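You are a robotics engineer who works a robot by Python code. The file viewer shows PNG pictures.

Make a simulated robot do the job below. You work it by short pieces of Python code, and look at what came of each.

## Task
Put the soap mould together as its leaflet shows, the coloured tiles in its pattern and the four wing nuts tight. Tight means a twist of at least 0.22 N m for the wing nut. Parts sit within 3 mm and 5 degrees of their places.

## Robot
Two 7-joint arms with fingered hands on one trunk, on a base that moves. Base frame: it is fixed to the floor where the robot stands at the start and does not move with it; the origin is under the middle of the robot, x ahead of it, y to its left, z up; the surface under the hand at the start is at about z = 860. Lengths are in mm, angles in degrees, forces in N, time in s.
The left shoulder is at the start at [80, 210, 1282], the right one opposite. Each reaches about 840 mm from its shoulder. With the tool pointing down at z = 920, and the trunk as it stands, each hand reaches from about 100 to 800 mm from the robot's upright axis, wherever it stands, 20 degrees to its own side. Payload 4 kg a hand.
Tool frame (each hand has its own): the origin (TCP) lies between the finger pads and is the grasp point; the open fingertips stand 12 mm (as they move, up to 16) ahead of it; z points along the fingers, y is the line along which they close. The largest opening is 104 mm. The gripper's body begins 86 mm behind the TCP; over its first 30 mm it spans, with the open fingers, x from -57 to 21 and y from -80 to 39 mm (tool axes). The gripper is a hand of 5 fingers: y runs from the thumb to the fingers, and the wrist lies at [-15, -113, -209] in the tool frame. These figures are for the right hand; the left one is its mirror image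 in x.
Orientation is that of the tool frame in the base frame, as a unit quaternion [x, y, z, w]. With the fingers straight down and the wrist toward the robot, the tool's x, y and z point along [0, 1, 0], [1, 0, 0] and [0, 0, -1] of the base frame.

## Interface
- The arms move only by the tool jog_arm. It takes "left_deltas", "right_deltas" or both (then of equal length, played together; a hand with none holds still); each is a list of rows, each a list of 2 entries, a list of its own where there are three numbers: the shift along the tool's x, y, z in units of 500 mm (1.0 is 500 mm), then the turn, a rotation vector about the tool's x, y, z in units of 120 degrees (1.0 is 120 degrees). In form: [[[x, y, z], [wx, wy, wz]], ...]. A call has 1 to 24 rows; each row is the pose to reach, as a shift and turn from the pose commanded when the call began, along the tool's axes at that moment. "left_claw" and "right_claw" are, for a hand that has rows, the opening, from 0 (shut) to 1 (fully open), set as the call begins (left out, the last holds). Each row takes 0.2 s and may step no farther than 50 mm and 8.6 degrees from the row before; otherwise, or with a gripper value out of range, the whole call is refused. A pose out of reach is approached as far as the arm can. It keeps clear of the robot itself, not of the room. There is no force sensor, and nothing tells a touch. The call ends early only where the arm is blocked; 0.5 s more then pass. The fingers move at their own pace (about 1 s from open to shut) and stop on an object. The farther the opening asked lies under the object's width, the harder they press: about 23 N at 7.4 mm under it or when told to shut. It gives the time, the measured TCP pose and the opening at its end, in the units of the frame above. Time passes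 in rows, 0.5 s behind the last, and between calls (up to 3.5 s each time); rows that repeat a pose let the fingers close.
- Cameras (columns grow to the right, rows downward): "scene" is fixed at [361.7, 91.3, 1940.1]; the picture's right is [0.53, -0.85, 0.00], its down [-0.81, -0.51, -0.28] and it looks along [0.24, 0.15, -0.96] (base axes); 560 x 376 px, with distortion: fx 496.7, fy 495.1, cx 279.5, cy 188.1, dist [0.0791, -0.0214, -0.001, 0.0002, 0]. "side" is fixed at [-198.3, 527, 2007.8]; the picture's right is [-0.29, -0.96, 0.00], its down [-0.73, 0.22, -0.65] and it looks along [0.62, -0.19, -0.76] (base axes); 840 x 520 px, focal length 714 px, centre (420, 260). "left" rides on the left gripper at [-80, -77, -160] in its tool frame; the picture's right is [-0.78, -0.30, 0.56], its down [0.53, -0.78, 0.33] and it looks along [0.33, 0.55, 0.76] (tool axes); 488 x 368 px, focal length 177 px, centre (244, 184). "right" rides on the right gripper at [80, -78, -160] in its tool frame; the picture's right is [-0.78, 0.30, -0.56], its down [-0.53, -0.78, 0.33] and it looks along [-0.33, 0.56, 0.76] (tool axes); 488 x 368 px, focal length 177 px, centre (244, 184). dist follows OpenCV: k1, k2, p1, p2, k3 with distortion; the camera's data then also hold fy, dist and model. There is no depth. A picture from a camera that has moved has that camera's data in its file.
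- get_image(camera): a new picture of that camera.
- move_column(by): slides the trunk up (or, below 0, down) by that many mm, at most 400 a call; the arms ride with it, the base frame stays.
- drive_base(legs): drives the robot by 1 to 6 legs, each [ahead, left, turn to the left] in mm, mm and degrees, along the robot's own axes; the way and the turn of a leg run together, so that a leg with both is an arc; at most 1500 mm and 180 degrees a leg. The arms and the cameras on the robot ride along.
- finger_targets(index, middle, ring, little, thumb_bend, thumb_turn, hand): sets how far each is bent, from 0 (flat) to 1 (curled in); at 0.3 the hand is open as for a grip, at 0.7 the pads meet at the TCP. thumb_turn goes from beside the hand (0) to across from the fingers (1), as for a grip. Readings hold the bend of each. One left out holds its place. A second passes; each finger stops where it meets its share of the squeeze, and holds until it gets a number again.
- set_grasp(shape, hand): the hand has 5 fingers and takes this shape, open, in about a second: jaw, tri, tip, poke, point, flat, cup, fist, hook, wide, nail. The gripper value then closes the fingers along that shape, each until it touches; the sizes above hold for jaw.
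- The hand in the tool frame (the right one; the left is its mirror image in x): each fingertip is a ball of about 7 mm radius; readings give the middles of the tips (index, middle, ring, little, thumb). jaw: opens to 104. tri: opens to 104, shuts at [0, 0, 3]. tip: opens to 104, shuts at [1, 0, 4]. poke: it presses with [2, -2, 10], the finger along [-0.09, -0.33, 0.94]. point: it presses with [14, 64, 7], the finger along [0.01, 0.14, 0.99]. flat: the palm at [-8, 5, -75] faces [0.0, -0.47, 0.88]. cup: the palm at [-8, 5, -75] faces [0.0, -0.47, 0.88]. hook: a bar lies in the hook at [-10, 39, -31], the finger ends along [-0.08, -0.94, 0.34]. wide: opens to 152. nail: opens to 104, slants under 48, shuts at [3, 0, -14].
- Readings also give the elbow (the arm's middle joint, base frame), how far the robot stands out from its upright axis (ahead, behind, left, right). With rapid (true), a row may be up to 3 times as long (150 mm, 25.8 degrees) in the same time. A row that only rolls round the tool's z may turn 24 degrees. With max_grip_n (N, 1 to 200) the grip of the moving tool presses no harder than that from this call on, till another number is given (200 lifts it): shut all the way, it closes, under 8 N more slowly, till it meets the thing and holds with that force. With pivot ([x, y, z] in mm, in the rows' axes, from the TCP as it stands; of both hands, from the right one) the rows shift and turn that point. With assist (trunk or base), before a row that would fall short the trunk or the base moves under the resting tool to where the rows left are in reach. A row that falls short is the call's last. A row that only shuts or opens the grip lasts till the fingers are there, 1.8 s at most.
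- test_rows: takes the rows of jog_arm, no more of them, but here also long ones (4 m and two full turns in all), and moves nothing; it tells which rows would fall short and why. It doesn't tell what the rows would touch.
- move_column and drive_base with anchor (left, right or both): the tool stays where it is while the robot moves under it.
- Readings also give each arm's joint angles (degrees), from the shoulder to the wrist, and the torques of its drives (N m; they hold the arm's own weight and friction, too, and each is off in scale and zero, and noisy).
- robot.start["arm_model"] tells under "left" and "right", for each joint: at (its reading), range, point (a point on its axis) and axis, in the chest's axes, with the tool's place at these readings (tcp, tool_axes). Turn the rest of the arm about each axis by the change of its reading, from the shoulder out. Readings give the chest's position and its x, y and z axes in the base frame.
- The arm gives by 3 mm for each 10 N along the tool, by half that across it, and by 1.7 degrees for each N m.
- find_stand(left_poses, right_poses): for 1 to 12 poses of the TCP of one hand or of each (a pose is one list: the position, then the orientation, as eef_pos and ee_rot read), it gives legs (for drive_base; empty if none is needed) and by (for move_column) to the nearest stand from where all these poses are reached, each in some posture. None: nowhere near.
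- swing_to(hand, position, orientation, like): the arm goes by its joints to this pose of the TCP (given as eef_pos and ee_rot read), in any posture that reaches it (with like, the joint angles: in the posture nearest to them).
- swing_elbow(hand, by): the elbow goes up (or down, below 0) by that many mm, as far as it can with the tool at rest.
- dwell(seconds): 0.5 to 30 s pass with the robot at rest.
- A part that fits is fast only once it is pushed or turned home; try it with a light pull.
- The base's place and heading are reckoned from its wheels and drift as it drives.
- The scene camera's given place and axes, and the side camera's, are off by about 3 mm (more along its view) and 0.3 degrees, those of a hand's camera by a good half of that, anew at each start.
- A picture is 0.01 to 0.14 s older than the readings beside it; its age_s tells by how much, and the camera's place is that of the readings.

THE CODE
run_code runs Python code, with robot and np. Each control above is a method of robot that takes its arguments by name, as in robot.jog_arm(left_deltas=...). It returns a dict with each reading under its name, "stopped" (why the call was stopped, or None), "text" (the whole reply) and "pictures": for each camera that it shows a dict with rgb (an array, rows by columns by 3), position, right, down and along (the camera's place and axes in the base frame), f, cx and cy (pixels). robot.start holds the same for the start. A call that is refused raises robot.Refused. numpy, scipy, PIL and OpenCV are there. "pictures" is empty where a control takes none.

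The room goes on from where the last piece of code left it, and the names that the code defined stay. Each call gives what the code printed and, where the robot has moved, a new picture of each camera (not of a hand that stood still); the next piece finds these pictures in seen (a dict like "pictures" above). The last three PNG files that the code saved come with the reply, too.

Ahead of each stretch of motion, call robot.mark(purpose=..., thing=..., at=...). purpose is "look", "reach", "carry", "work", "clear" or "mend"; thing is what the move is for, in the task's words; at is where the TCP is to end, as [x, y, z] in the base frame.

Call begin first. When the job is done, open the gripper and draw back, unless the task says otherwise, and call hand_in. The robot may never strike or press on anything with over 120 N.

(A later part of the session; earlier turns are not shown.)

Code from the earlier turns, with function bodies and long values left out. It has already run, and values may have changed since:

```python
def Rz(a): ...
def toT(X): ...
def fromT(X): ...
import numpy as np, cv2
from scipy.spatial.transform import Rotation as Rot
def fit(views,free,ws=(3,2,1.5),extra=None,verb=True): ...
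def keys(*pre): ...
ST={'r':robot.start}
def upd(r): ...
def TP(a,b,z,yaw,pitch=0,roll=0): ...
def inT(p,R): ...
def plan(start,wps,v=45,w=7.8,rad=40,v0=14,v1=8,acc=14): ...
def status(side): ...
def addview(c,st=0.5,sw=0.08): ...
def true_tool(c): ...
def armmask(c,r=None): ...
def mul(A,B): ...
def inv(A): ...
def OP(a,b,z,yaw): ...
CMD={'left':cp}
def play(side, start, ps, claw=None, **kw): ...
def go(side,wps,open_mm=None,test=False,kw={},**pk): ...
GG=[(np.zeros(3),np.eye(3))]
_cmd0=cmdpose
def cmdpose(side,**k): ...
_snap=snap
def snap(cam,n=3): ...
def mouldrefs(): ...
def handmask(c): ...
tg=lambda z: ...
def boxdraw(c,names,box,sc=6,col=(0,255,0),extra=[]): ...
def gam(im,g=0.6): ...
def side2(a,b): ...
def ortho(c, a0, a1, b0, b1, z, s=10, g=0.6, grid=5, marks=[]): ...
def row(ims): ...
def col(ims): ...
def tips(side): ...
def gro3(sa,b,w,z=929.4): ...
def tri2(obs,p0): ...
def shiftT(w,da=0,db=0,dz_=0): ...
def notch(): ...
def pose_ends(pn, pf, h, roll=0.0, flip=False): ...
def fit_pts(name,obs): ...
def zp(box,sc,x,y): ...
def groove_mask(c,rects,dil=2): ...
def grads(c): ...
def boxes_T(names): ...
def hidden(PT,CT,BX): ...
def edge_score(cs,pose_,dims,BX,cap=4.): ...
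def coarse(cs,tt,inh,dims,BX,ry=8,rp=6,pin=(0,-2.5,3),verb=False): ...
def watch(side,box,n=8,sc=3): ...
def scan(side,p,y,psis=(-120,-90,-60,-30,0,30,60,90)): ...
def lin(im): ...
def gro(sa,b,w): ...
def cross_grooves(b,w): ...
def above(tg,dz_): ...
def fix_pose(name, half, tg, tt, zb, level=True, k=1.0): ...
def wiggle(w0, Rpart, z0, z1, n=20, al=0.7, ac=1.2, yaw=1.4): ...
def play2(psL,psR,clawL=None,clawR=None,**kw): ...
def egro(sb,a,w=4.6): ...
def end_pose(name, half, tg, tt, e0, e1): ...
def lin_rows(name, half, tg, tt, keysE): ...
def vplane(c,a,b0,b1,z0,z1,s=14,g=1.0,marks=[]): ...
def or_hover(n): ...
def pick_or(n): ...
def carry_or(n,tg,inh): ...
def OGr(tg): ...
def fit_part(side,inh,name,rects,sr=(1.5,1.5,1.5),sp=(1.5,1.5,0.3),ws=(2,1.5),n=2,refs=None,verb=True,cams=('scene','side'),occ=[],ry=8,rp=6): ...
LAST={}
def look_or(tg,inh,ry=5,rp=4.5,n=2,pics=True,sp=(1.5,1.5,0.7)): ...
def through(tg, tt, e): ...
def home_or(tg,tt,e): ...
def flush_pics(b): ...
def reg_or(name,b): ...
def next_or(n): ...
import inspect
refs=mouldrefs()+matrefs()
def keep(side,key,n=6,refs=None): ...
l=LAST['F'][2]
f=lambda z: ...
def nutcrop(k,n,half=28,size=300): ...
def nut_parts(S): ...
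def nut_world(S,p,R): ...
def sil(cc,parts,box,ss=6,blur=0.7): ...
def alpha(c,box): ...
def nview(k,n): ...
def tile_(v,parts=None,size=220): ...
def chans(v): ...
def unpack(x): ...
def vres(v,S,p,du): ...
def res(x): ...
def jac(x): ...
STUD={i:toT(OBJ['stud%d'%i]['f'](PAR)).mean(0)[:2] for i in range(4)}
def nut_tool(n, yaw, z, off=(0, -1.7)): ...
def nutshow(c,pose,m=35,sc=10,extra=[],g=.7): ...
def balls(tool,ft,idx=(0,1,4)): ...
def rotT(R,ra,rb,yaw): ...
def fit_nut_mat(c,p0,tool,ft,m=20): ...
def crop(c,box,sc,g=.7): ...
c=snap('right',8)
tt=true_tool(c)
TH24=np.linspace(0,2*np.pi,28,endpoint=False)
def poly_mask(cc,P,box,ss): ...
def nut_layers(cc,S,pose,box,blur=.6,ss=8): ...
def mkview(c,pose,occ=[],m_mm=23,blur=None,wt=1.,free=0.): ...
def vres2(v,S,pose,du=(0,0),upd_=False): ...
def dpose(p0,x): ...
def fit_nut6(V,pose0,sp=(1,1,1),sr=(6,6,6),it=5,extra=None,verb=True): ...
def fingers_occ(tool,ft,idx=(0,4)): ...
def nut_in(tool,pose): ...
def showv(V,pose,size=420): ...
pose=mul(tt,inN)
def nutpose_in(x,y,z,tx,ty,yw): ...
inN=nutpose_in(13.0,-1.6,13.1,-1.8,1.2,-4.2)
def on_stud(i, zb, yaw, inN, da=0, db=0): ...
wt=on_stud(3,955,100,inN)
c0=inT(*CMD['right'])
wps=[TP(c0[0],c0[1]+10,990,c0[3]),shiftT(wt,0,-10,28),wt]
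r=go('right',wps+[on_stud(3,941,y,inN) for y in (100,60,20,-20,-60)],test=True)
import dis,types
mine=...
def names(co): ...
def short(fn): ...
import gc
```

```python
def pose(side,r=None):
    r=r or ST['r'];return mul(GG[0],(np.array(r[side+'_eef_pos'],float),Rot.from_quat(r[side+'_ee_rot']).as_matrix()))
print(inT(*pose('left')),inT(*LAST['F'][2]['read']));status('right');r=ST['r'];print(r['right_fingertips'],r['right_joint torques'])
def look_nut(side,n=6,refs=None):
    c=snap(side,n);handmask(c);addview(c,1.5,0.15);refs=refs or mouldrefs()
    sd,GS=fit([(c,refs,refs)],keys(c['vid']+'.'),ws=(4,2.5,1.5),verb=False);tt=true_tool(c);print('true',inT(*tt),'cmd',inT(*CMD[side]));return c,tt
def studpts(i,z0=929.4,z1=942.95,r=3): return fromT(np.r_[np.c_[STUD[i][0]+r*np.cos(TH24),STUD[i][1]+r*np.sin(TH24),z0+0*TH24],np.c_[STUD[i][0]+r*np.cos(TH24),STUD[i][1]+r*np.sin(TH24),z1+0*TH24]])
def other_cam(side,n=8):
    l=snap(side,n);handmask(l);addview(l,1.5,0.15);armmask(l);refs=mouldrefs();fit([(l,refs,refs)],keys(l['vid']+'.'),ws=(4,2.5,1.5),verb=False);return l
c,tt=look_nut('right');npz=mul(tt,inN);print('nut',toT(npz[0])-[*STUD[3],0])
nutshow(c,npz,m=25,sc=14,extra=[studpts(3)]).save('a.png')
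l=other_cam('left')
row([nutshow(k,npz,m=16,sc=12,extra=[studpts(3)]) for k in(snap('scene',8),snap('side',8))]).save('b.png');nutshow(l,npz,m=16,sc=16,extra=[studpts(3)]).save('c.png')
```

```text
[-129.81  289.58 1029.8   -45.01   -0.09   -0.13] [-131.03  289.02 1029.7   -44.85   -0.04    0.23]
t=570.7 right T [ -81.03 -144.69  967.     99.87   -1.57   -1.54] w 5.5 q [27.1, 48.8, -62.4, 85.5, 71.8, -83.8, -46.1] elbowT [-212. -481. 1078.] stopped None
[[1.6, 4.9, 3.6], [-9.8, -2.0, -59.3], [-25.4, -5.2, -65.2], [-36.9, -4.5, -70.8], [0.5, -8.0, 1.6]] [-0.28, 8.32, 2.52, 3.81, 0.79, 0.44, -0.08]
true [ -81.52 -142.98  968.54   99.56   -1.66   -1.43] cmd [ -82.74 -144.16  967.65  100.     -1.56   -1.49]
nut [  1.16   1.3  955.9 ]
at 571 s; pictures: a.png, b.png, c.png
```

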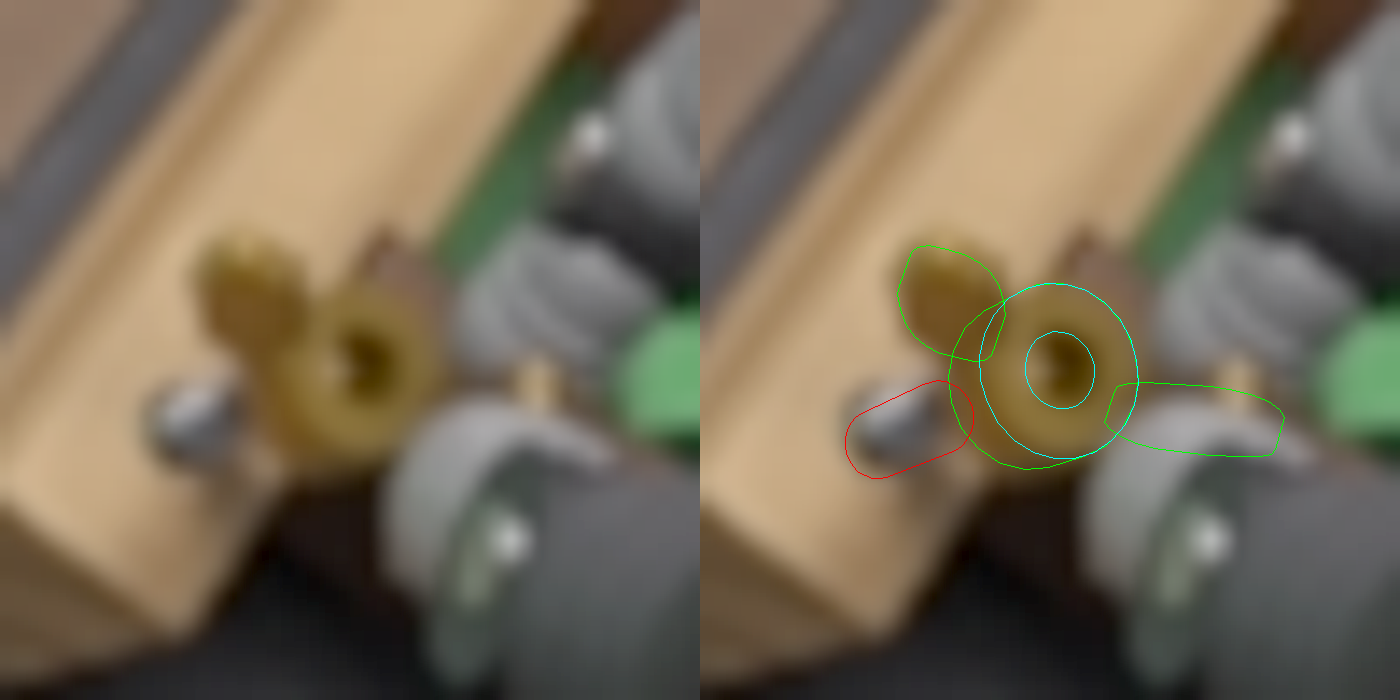

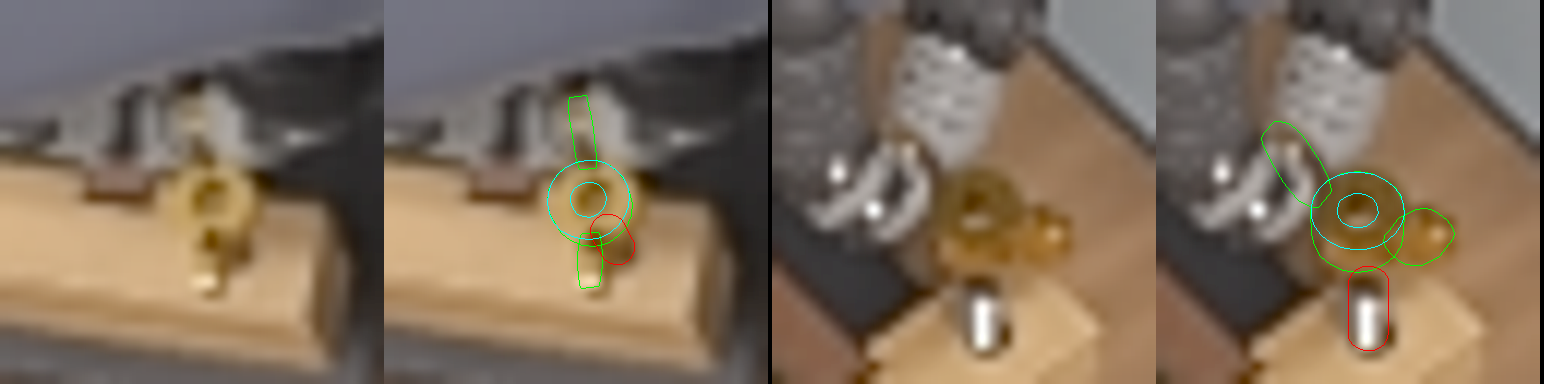

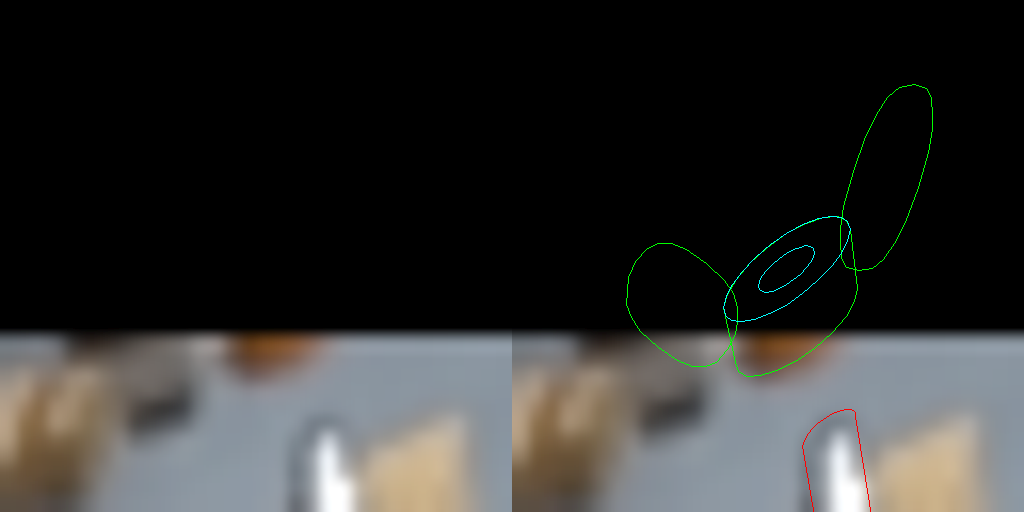

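```python
w=on_stud(3,945.8,100,inN,-0.3,0.3)
r=play('right',tt,plan(tt,[w],v=4,v0=3,v1=2,acc=2));status('right')
def stud_views(side,i,inN,n=8):
    c,tt=look_nut(side,n);npz=mul(tt,inN);print('nut',(toT(npz[0])-[*STUD[i],0]).round(2),ST['r'][side+'_fingertips'][0],ST['r'][side+'_fingertips'][4])
    nutshow(c,npz,m=20,sc=17,extra=[studpts(i)]).save('a.png');l=other_cam('left' if side=='right' else 'right',n);F=[snap('scene',n),snap('side',n)]
    row([nutshow(k,npz,m=12,sc=16,extra=[studpts(i)]) for k in F]).save('b.png');nutshow(l,npz,m=16,sc=18,extra=[studpts(i)]).save('c.png');LAST.update(c=c,l=l,F=F);return c,tt,npz
c,tt,npz=stud_views('right',3,inN)
```

```text
t=572.1 right T [ -84.17 -144.63  958.    100.35   -1.58   -1.66] w 5.5 q [27.4, 47.6, -63.1, 85.1, 71.2, -83.3, -47.4] elbowT [-215. -478. 1072.] stopped None
true [ -84.52 -143.23  957.83  100.     -1.52   -1.44] cmd [ -84.25 -145.05  957.56  100.44   -1.47   -1.56]
nut [ -1.77   0.94 945.16] [1.6, 4.9, 3.6] [0.5, -8.0, 1.6]
at 572 s; pictures: scene, right, side, a.png, b.png, c.png
```

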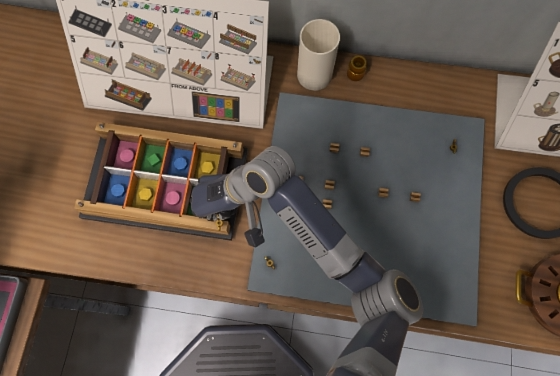

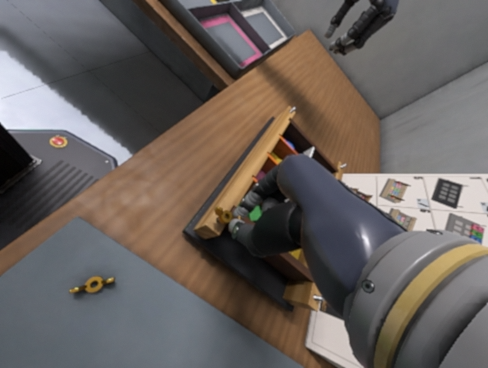

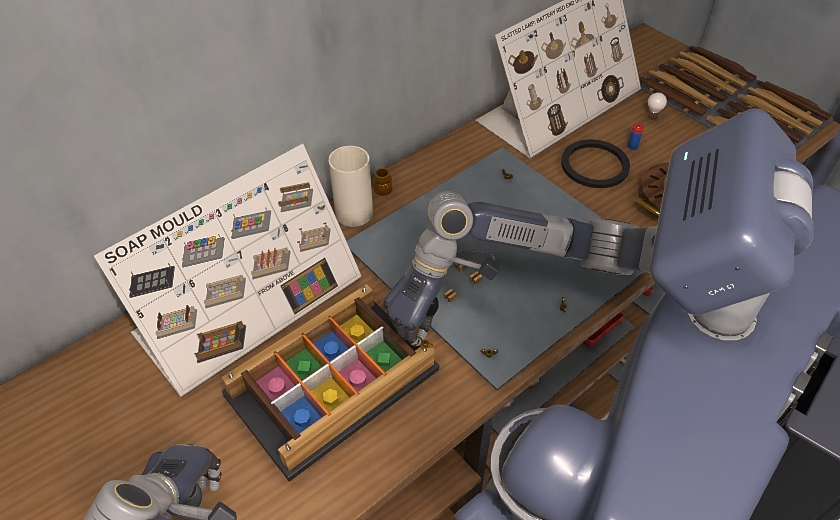

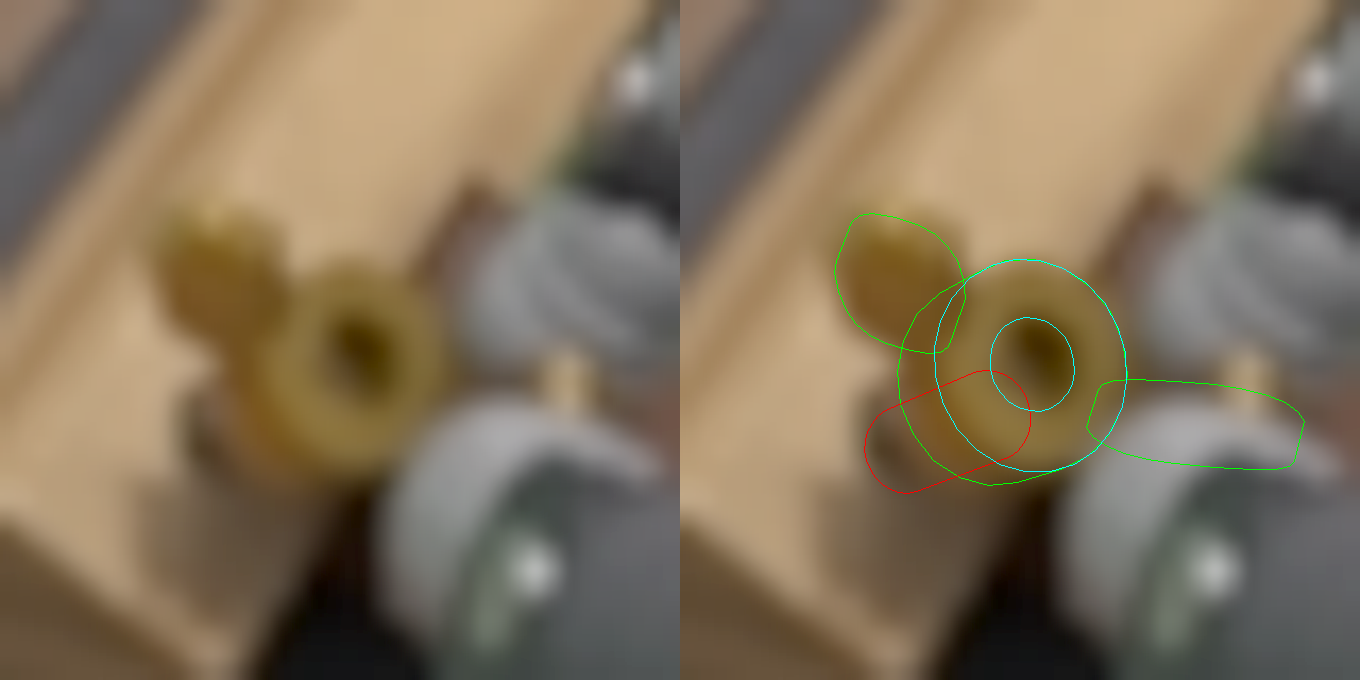

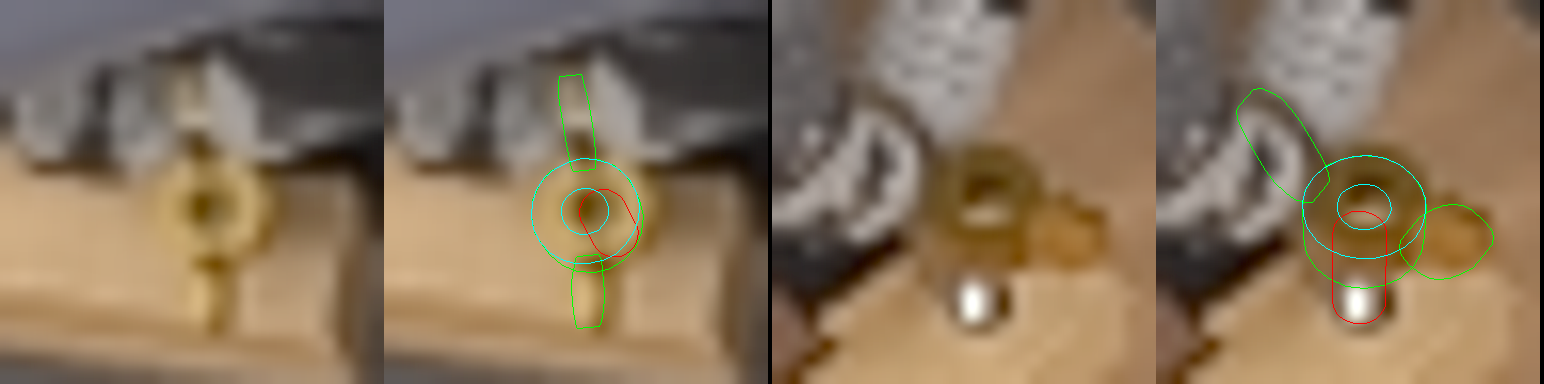

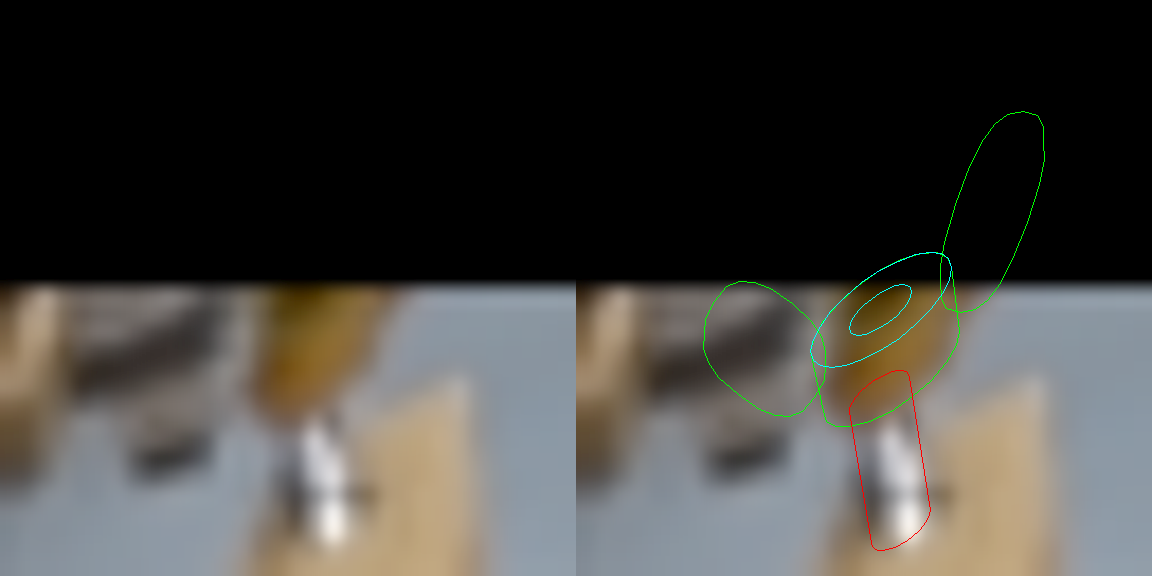

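```python
ps=[shiftT(tt,da,db,z) for da,db,z in [(0.7,-0.2,0),(1.4,-0.4,-0.5),(1.5,-0.4,-1.3),(1.5,-0.4,-2.0)]]
r=play('right',tt,ps);status('right');print(r['right_joint torques'])
c,tt,npz=stud_views('right',3,inN)
```

```text
t=573.3 right T [ -82.63 -144.86  956.4   100.24   -1.58   -1.66] w 5.5 q [27.3, 47.6, -63.0, 84.7, 71.1, -83.1, -47.7] elbowT [-216. -478. 1072.] stopped None
[-0.38, 7.5, 2.05, 3.39, 0.68, 0.54, -0.08]
true [ -83.22 -143.22  956.62   99.99   -1.59   -1.44] cmd [ -82.75 -145.45  955.56  100.44   -1.47   -1.56]
nut [ -0.49   0.96 943.98] [1.6, 4.9, 3.6] [0.5, -8.0, 1.6]
at 573 s; pictures: scene, side, a.png, b.png, c.png
```

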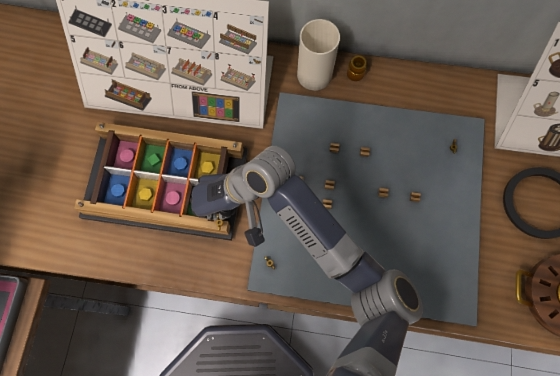

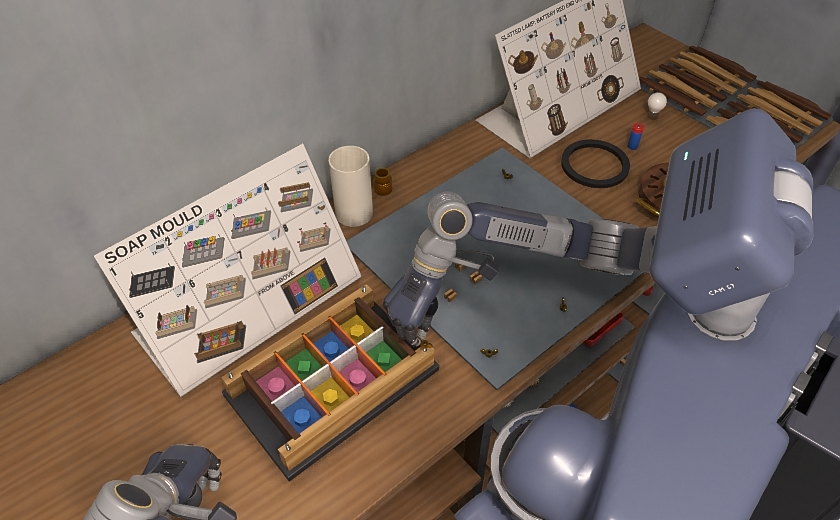

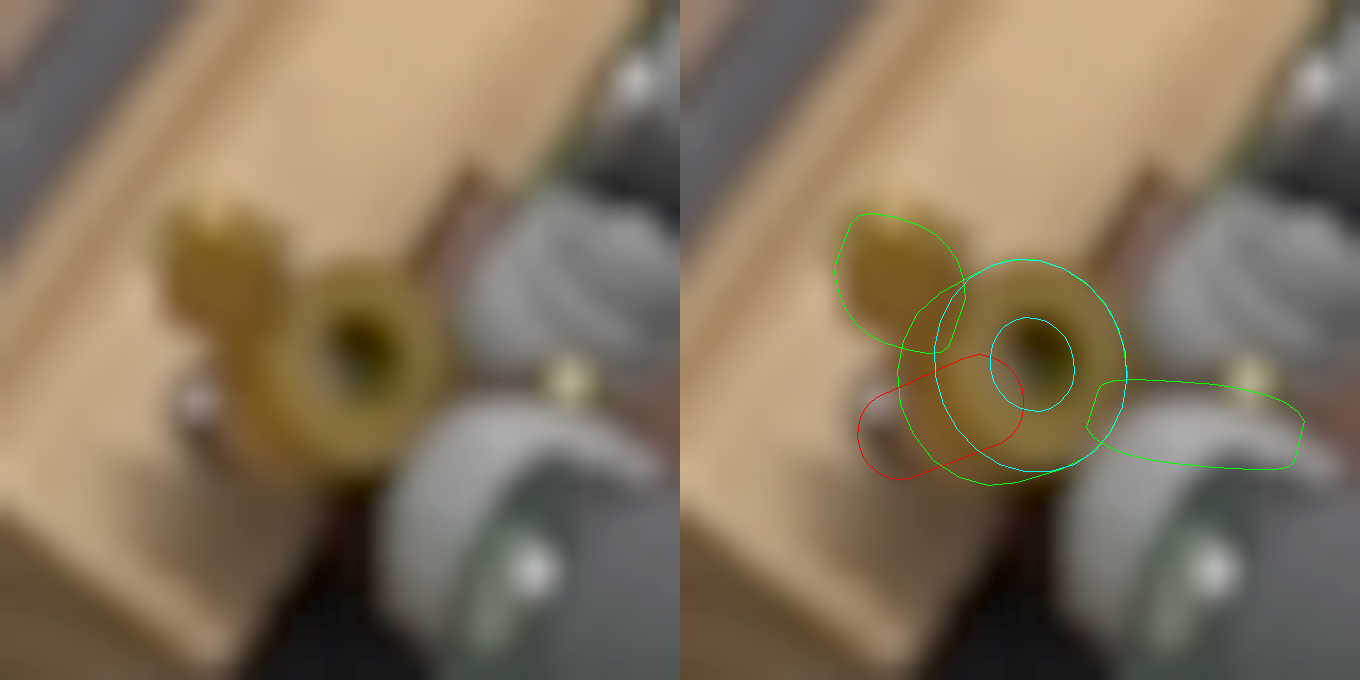

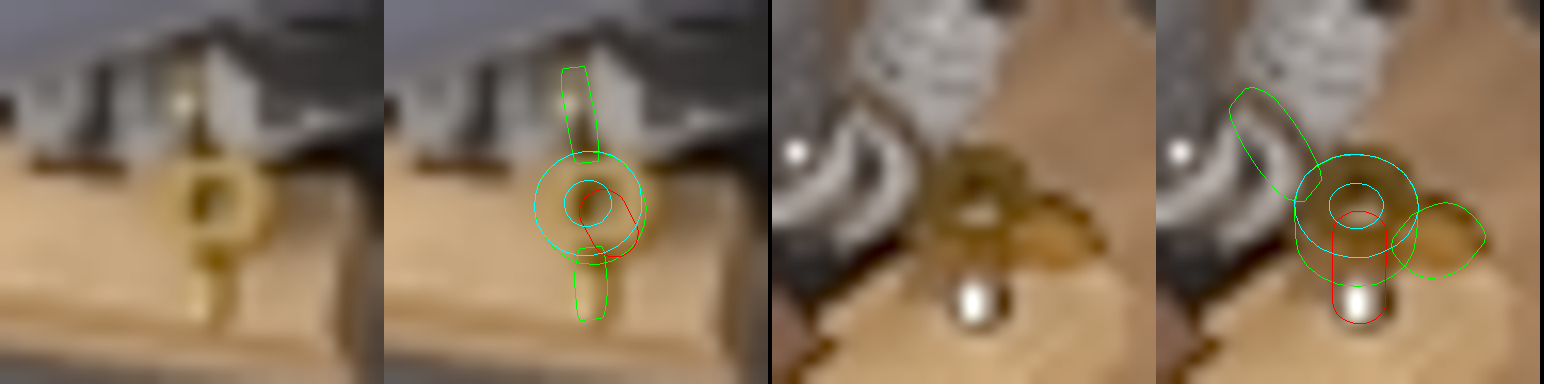

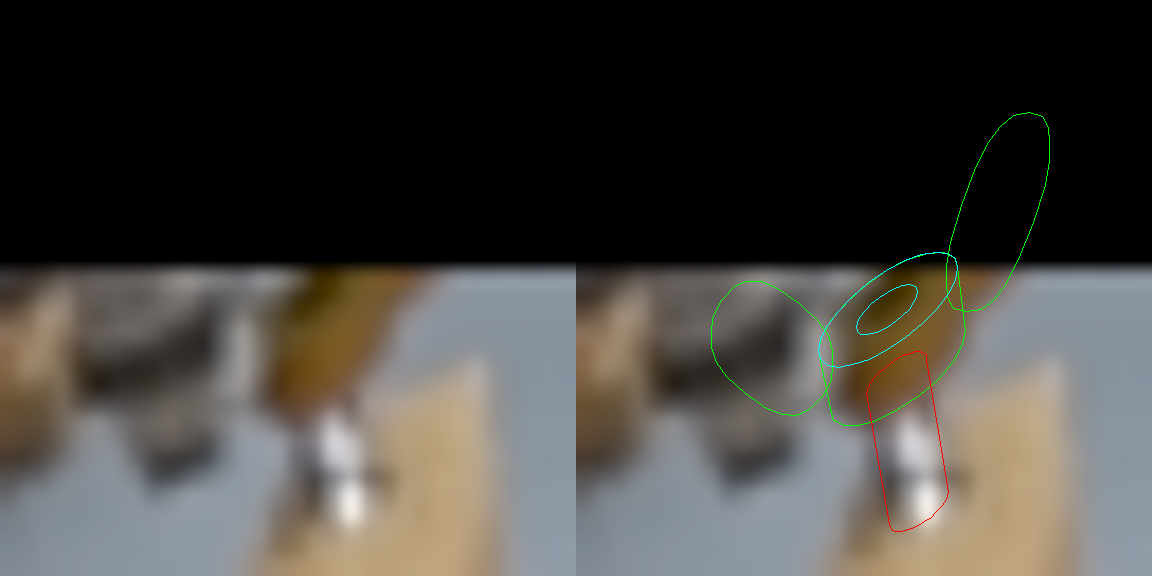

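```python
c_prev=c
ps=[shiftT(tt,da,db,z) for da,db,z in [(0.2,-0.2,-0.7),(0.4,-0.3,-1.4),(0.4,-0.3,-2.1),(0.4,-0.3,-2.7),(0.4,-0.3,-3.3)]]
r=play('right',tt,ps);status('right');print(r['right_joint torques'])
c,tt,npz=stud_views('right',3,inN)
side2(crop(c_prev,(205,195,250,240),15),crop(c,(205,195,250,240),15)).save('c.png')
```

```text
t=574.5 right T [ -82.28 -145.56  953.1   100.24   -1.58   -1.66] w 5.5 q [27.4, 47.3, -63.1, 84.4, 71.0, -82.9, -48.2] elbowT [-216. -479. 1073.] stopped None
[0.09, 7.55, 1.99, 3.73, 0.59, 0.5, -0.1]
true [ -82.82 -144.03  953.87  100.06   -1.55   -1.5 ] cmd [ -82.35 -145.75  952.26  100.44   -1.47   -1.56]
nut [ -0.08   0.12 941.22] [2.5, 5.8, 3.0] [1.0, -8.3, 2.1]
at 574 s; pictures: scene, right, side, a.png, b.png, c.png
```

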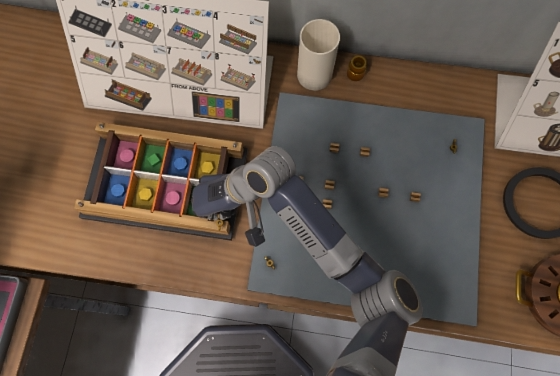

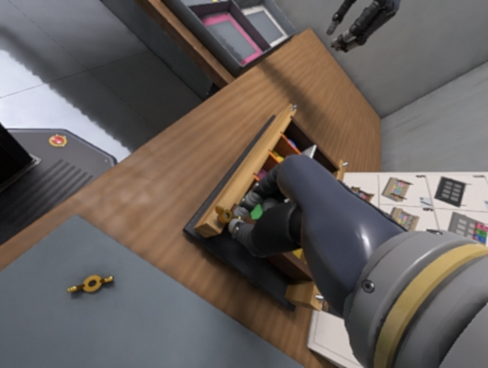

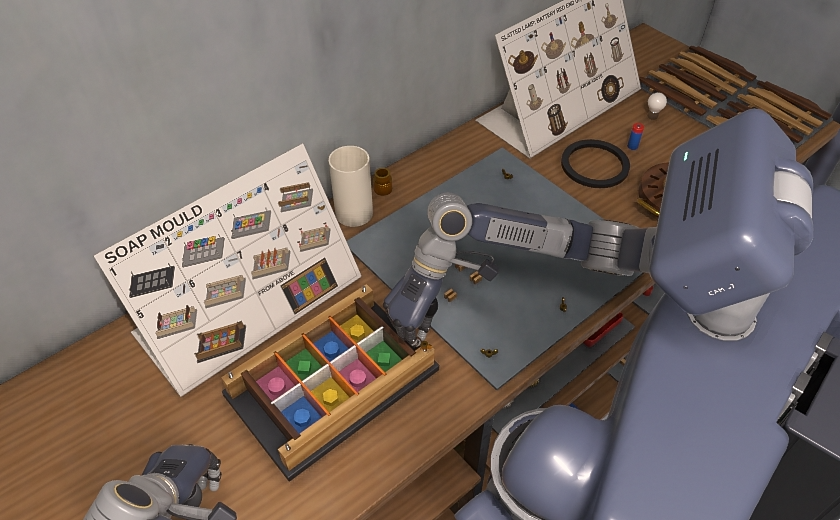

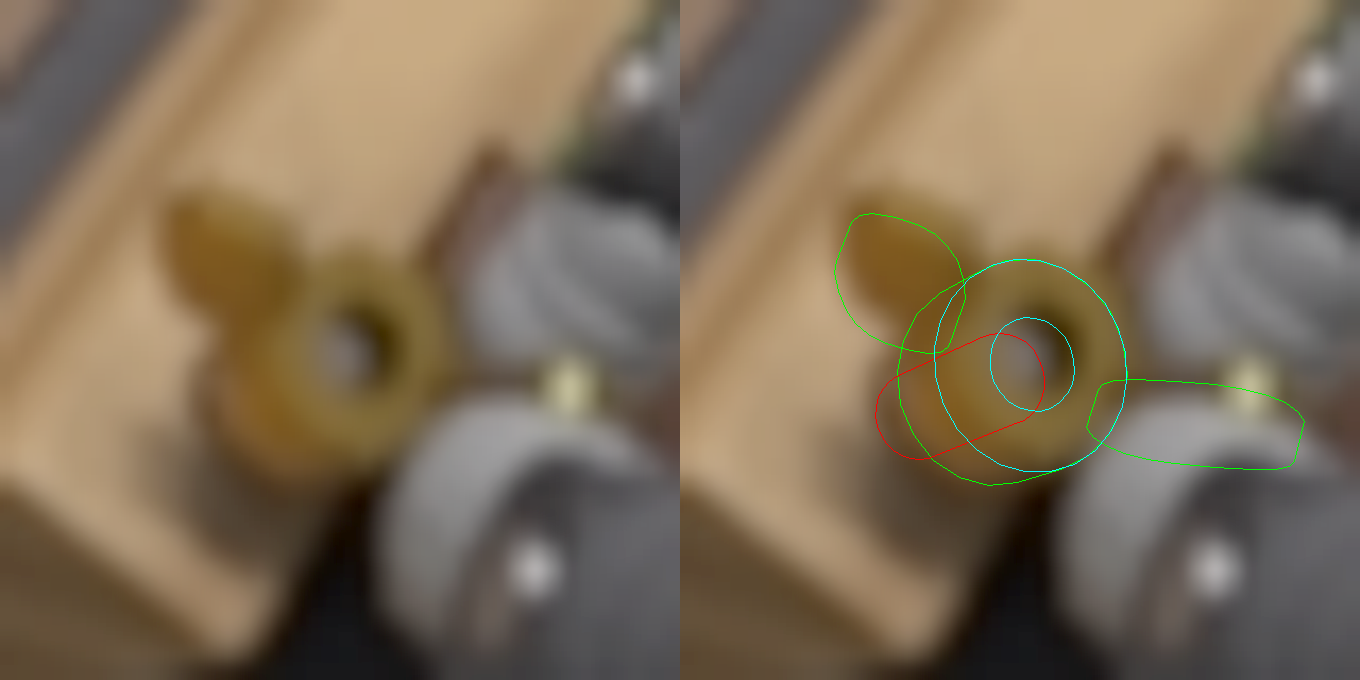

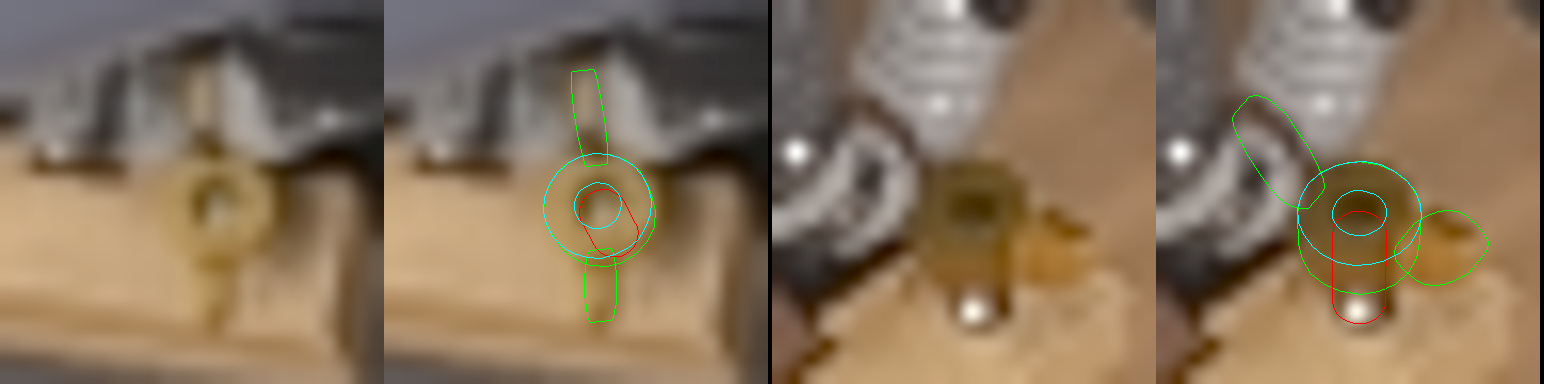

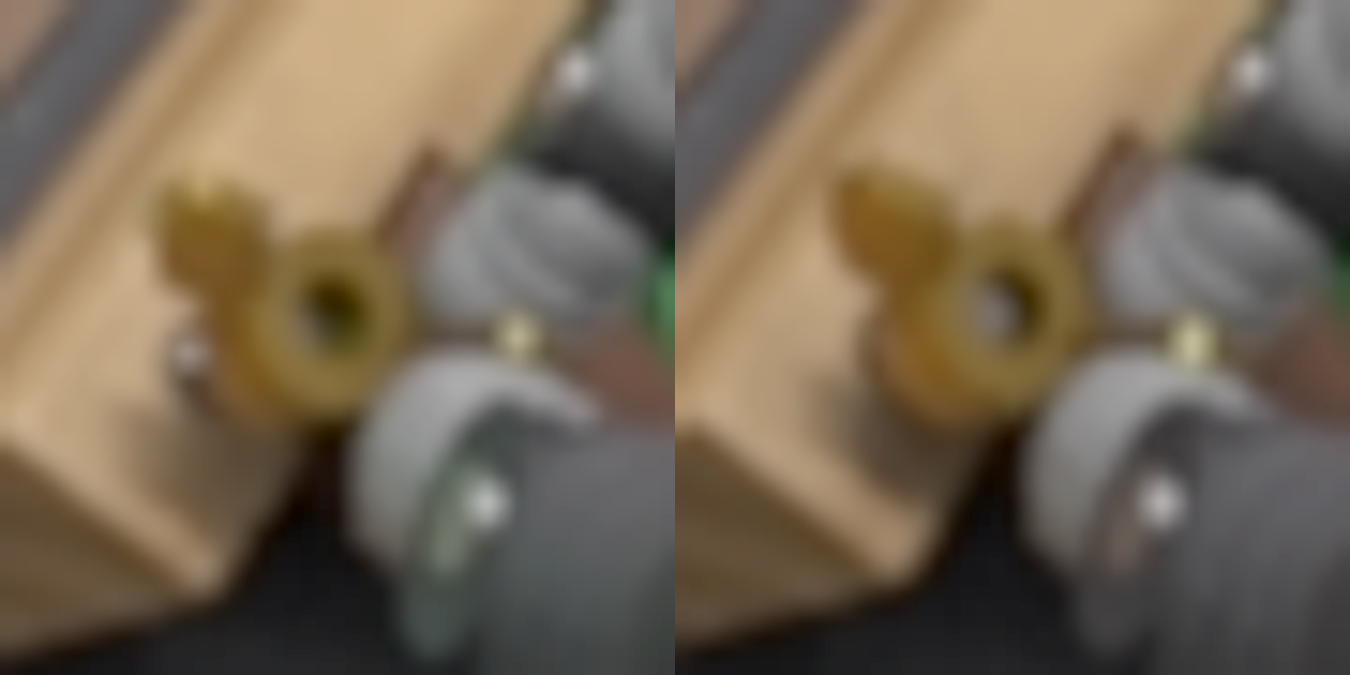

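```python
def about(w,ax,deg,dz=0):
    c_=fromT(np.array([ax[0],ax[1],0.]));R=Rz(np.radians(deg));p=c_+R@(w[0]-c_);return (p+[0,0,dz],R@w[1])
AX={3:STUD[3]+[-0.4,0.45]}
angs=np.r_[3,9,np.arange(17,158,8),160];ps=[about(tt,AX[3],-a,-0.7-0.8*a/160) for a in angs];print(len(ps))
robot.mark(purpose='work',thing='wing nut',at=[float(x) for x in ps[-1][0]])
c_prev=c;t_prev=tt
r=play('right',tt,ps);status('right');print(r['right_joint torques'])
c,tt,npz=stud_views('right',3,inN)
side2(crop(c_prev,(205,195,250,240),15),crop(c,(205,195,250,240),15)).save('c.png')
```

```text
21
t=579.2 right T [-106.51 -157.16  950.5   -59.48    1.15    1.91] w 4.7 q [-62.1, 32.7, 26.4, 85.7, -55.1, -115.2, 85.4] elbowT [-379. -253. 1021.] stopped None
[-0.44, 7.31, -3.31, 4.15, -0.58, -0.01, -0.03]
true [-107.04 -155.09  951.02  -59.54    1.24    1.78] cmd [-106.62 -157.73  950.76  -59.56    0.99    1.9 ]
nut [ -0.75   1.6  938.41] [2.5, 5.8, 3.0] [-0.1, -7.7, 2.5]
numpy/_core/fromnumeric.py:3860: RuntimeWarning: Mean of empty slice.
  return _methods._mean(a, axis=axis, dtype=dtype,
numpy/_core/_methods.py:144: RuntimeWarning: invalid value encountered in scalar divide
  ret = ret.dtype.type(ret / rcount)
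at 579 s; pictures: scene, right, side, a.png, b.png, c.png
```

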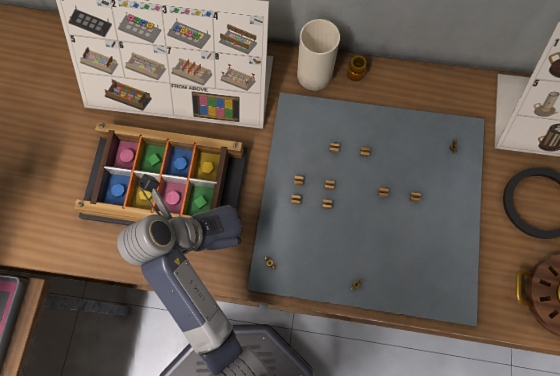

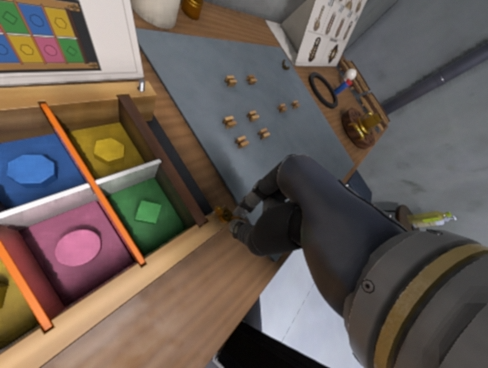

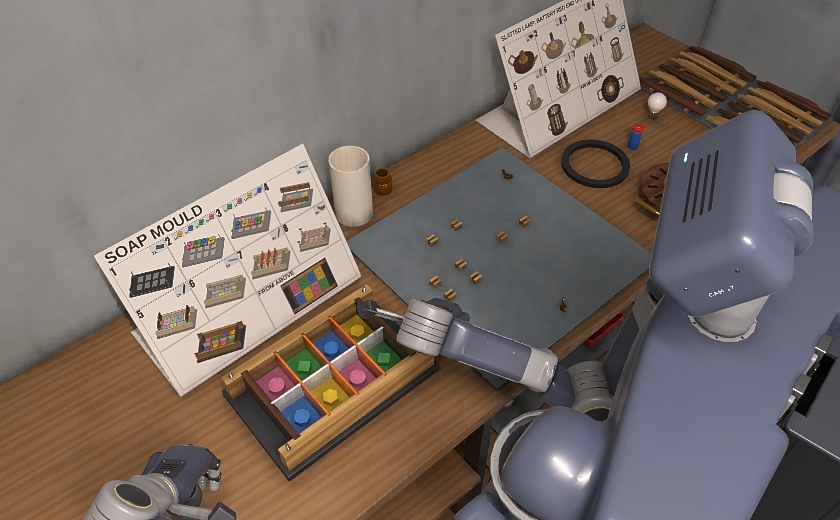

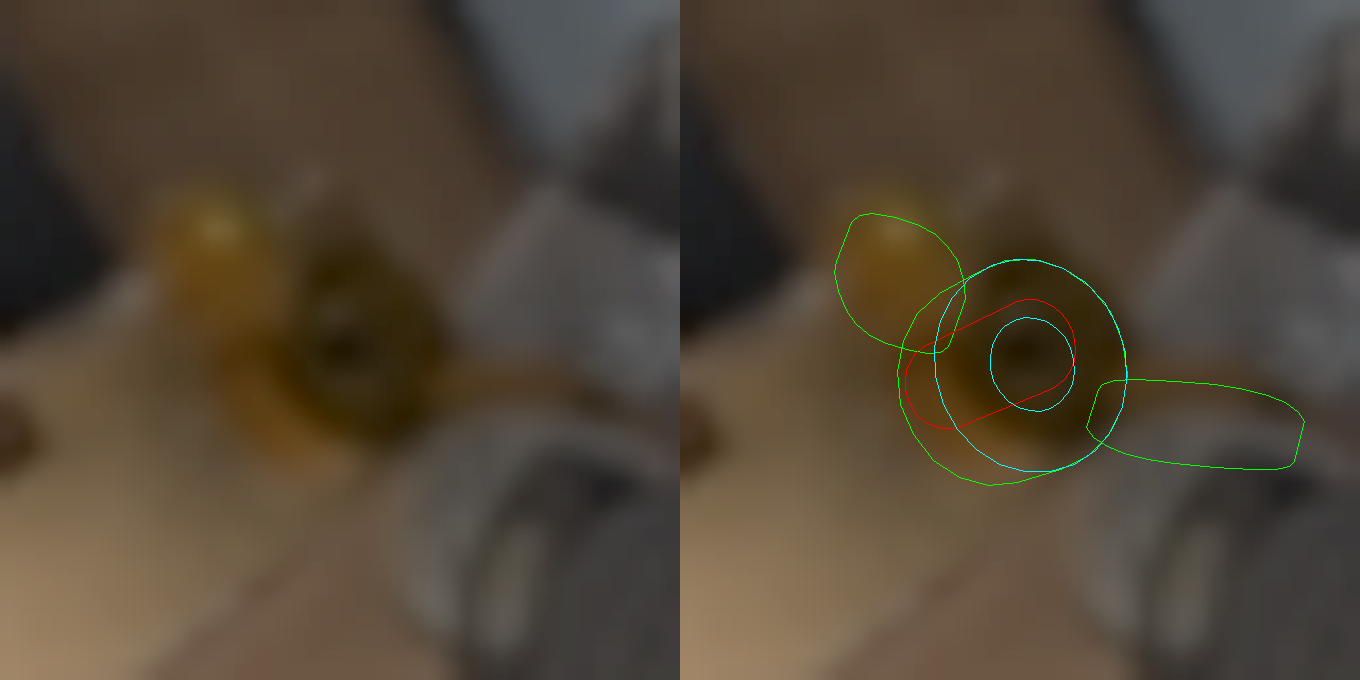

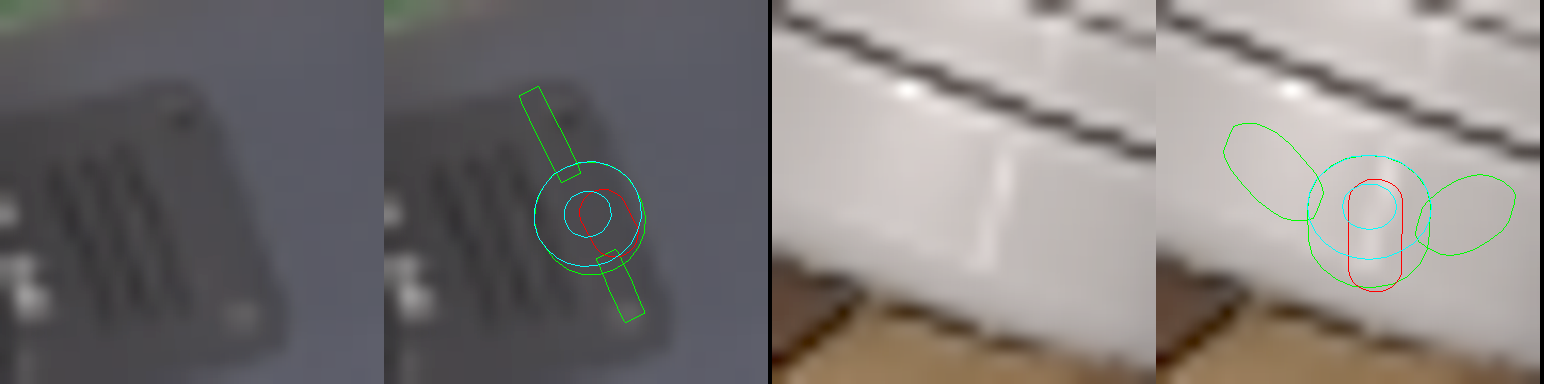

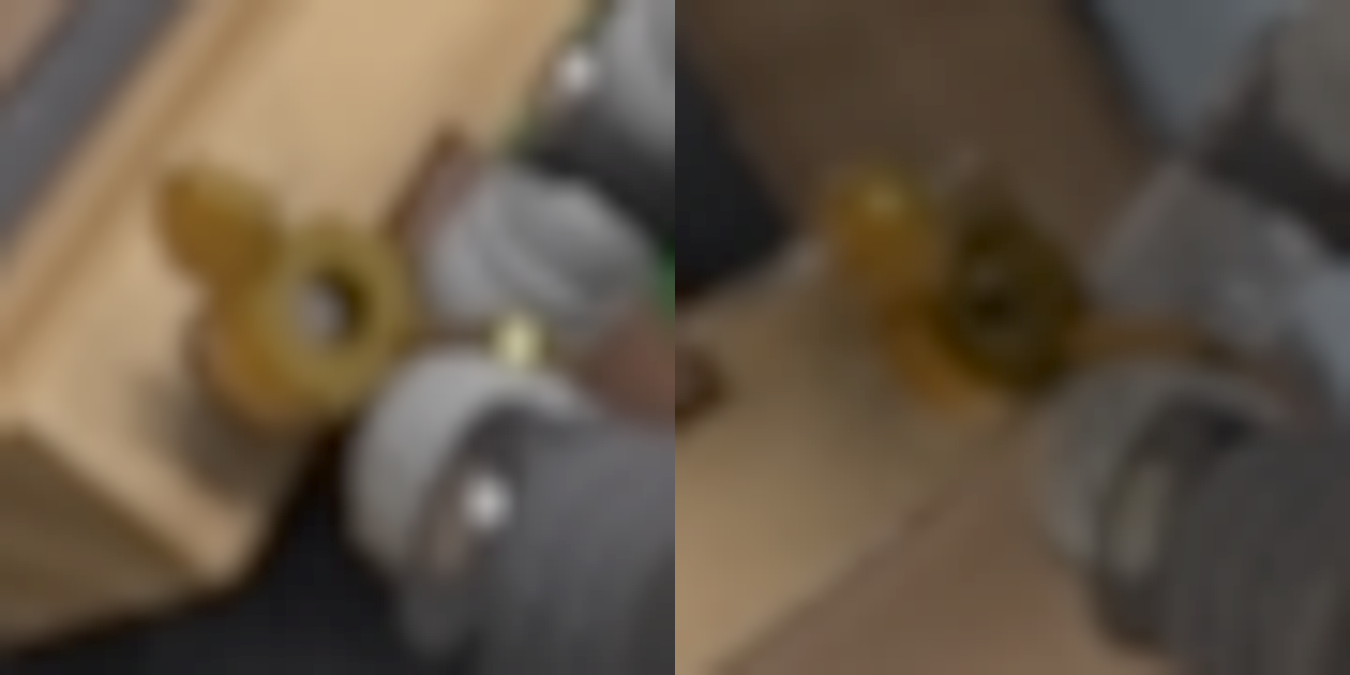

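```python
c_prev=c;t_prev=tt
ps=[shiftT(tt,0.2,-0.6,z) for z in (-0.8,-1.6,-2.3,-3.0)]
r=play('right',tt,ps);status('right');print(r['right_joint torques'],r['right_fingertips'])
c,tt=look_nut('right',10);npz=mul(tt,inN);print('nut',(toT(npz[0])-[*STUD[3],0]).round(2))
side2(crop(c_prev,(205,195,250,240),15,.55),crop(c,(205,195,250,240),15,.55)).save('c.png')
nutshow(c,npz,m=20,sc=17,extra=[studpts(3)],g=.55).save('a.png')
```

```text
t=580.2 right T [-107.04 -158.13  947.8   -59.48    1.15    1.91] w 4.7 q [-67.0, 34.1, 34.0, 85.4, -59.1, -112.3, 83.8] elbowT [-388. -246. 1024.] stopped None
[-0.47, 7.16, -3.79, 3.9, -0.56, 0.16, -0.02] [[2.5, 5.8, 3.0], [-9.8, -2.0, -59.3], [-25.4, -5.2, -65.2], [-36.9, -4.5, -70.8], [-0.1, -7.7, 2.5]]
true [-106.93 -155.65  948.67  -59.46    1.15    1.67] cmd [-106.42 -158.33  947.76  -59.56    0.99    1.9 ]
nut [ -0.68   1.03 936.02]
at 580 s; pictures: scene, side, c.png, a.png
```

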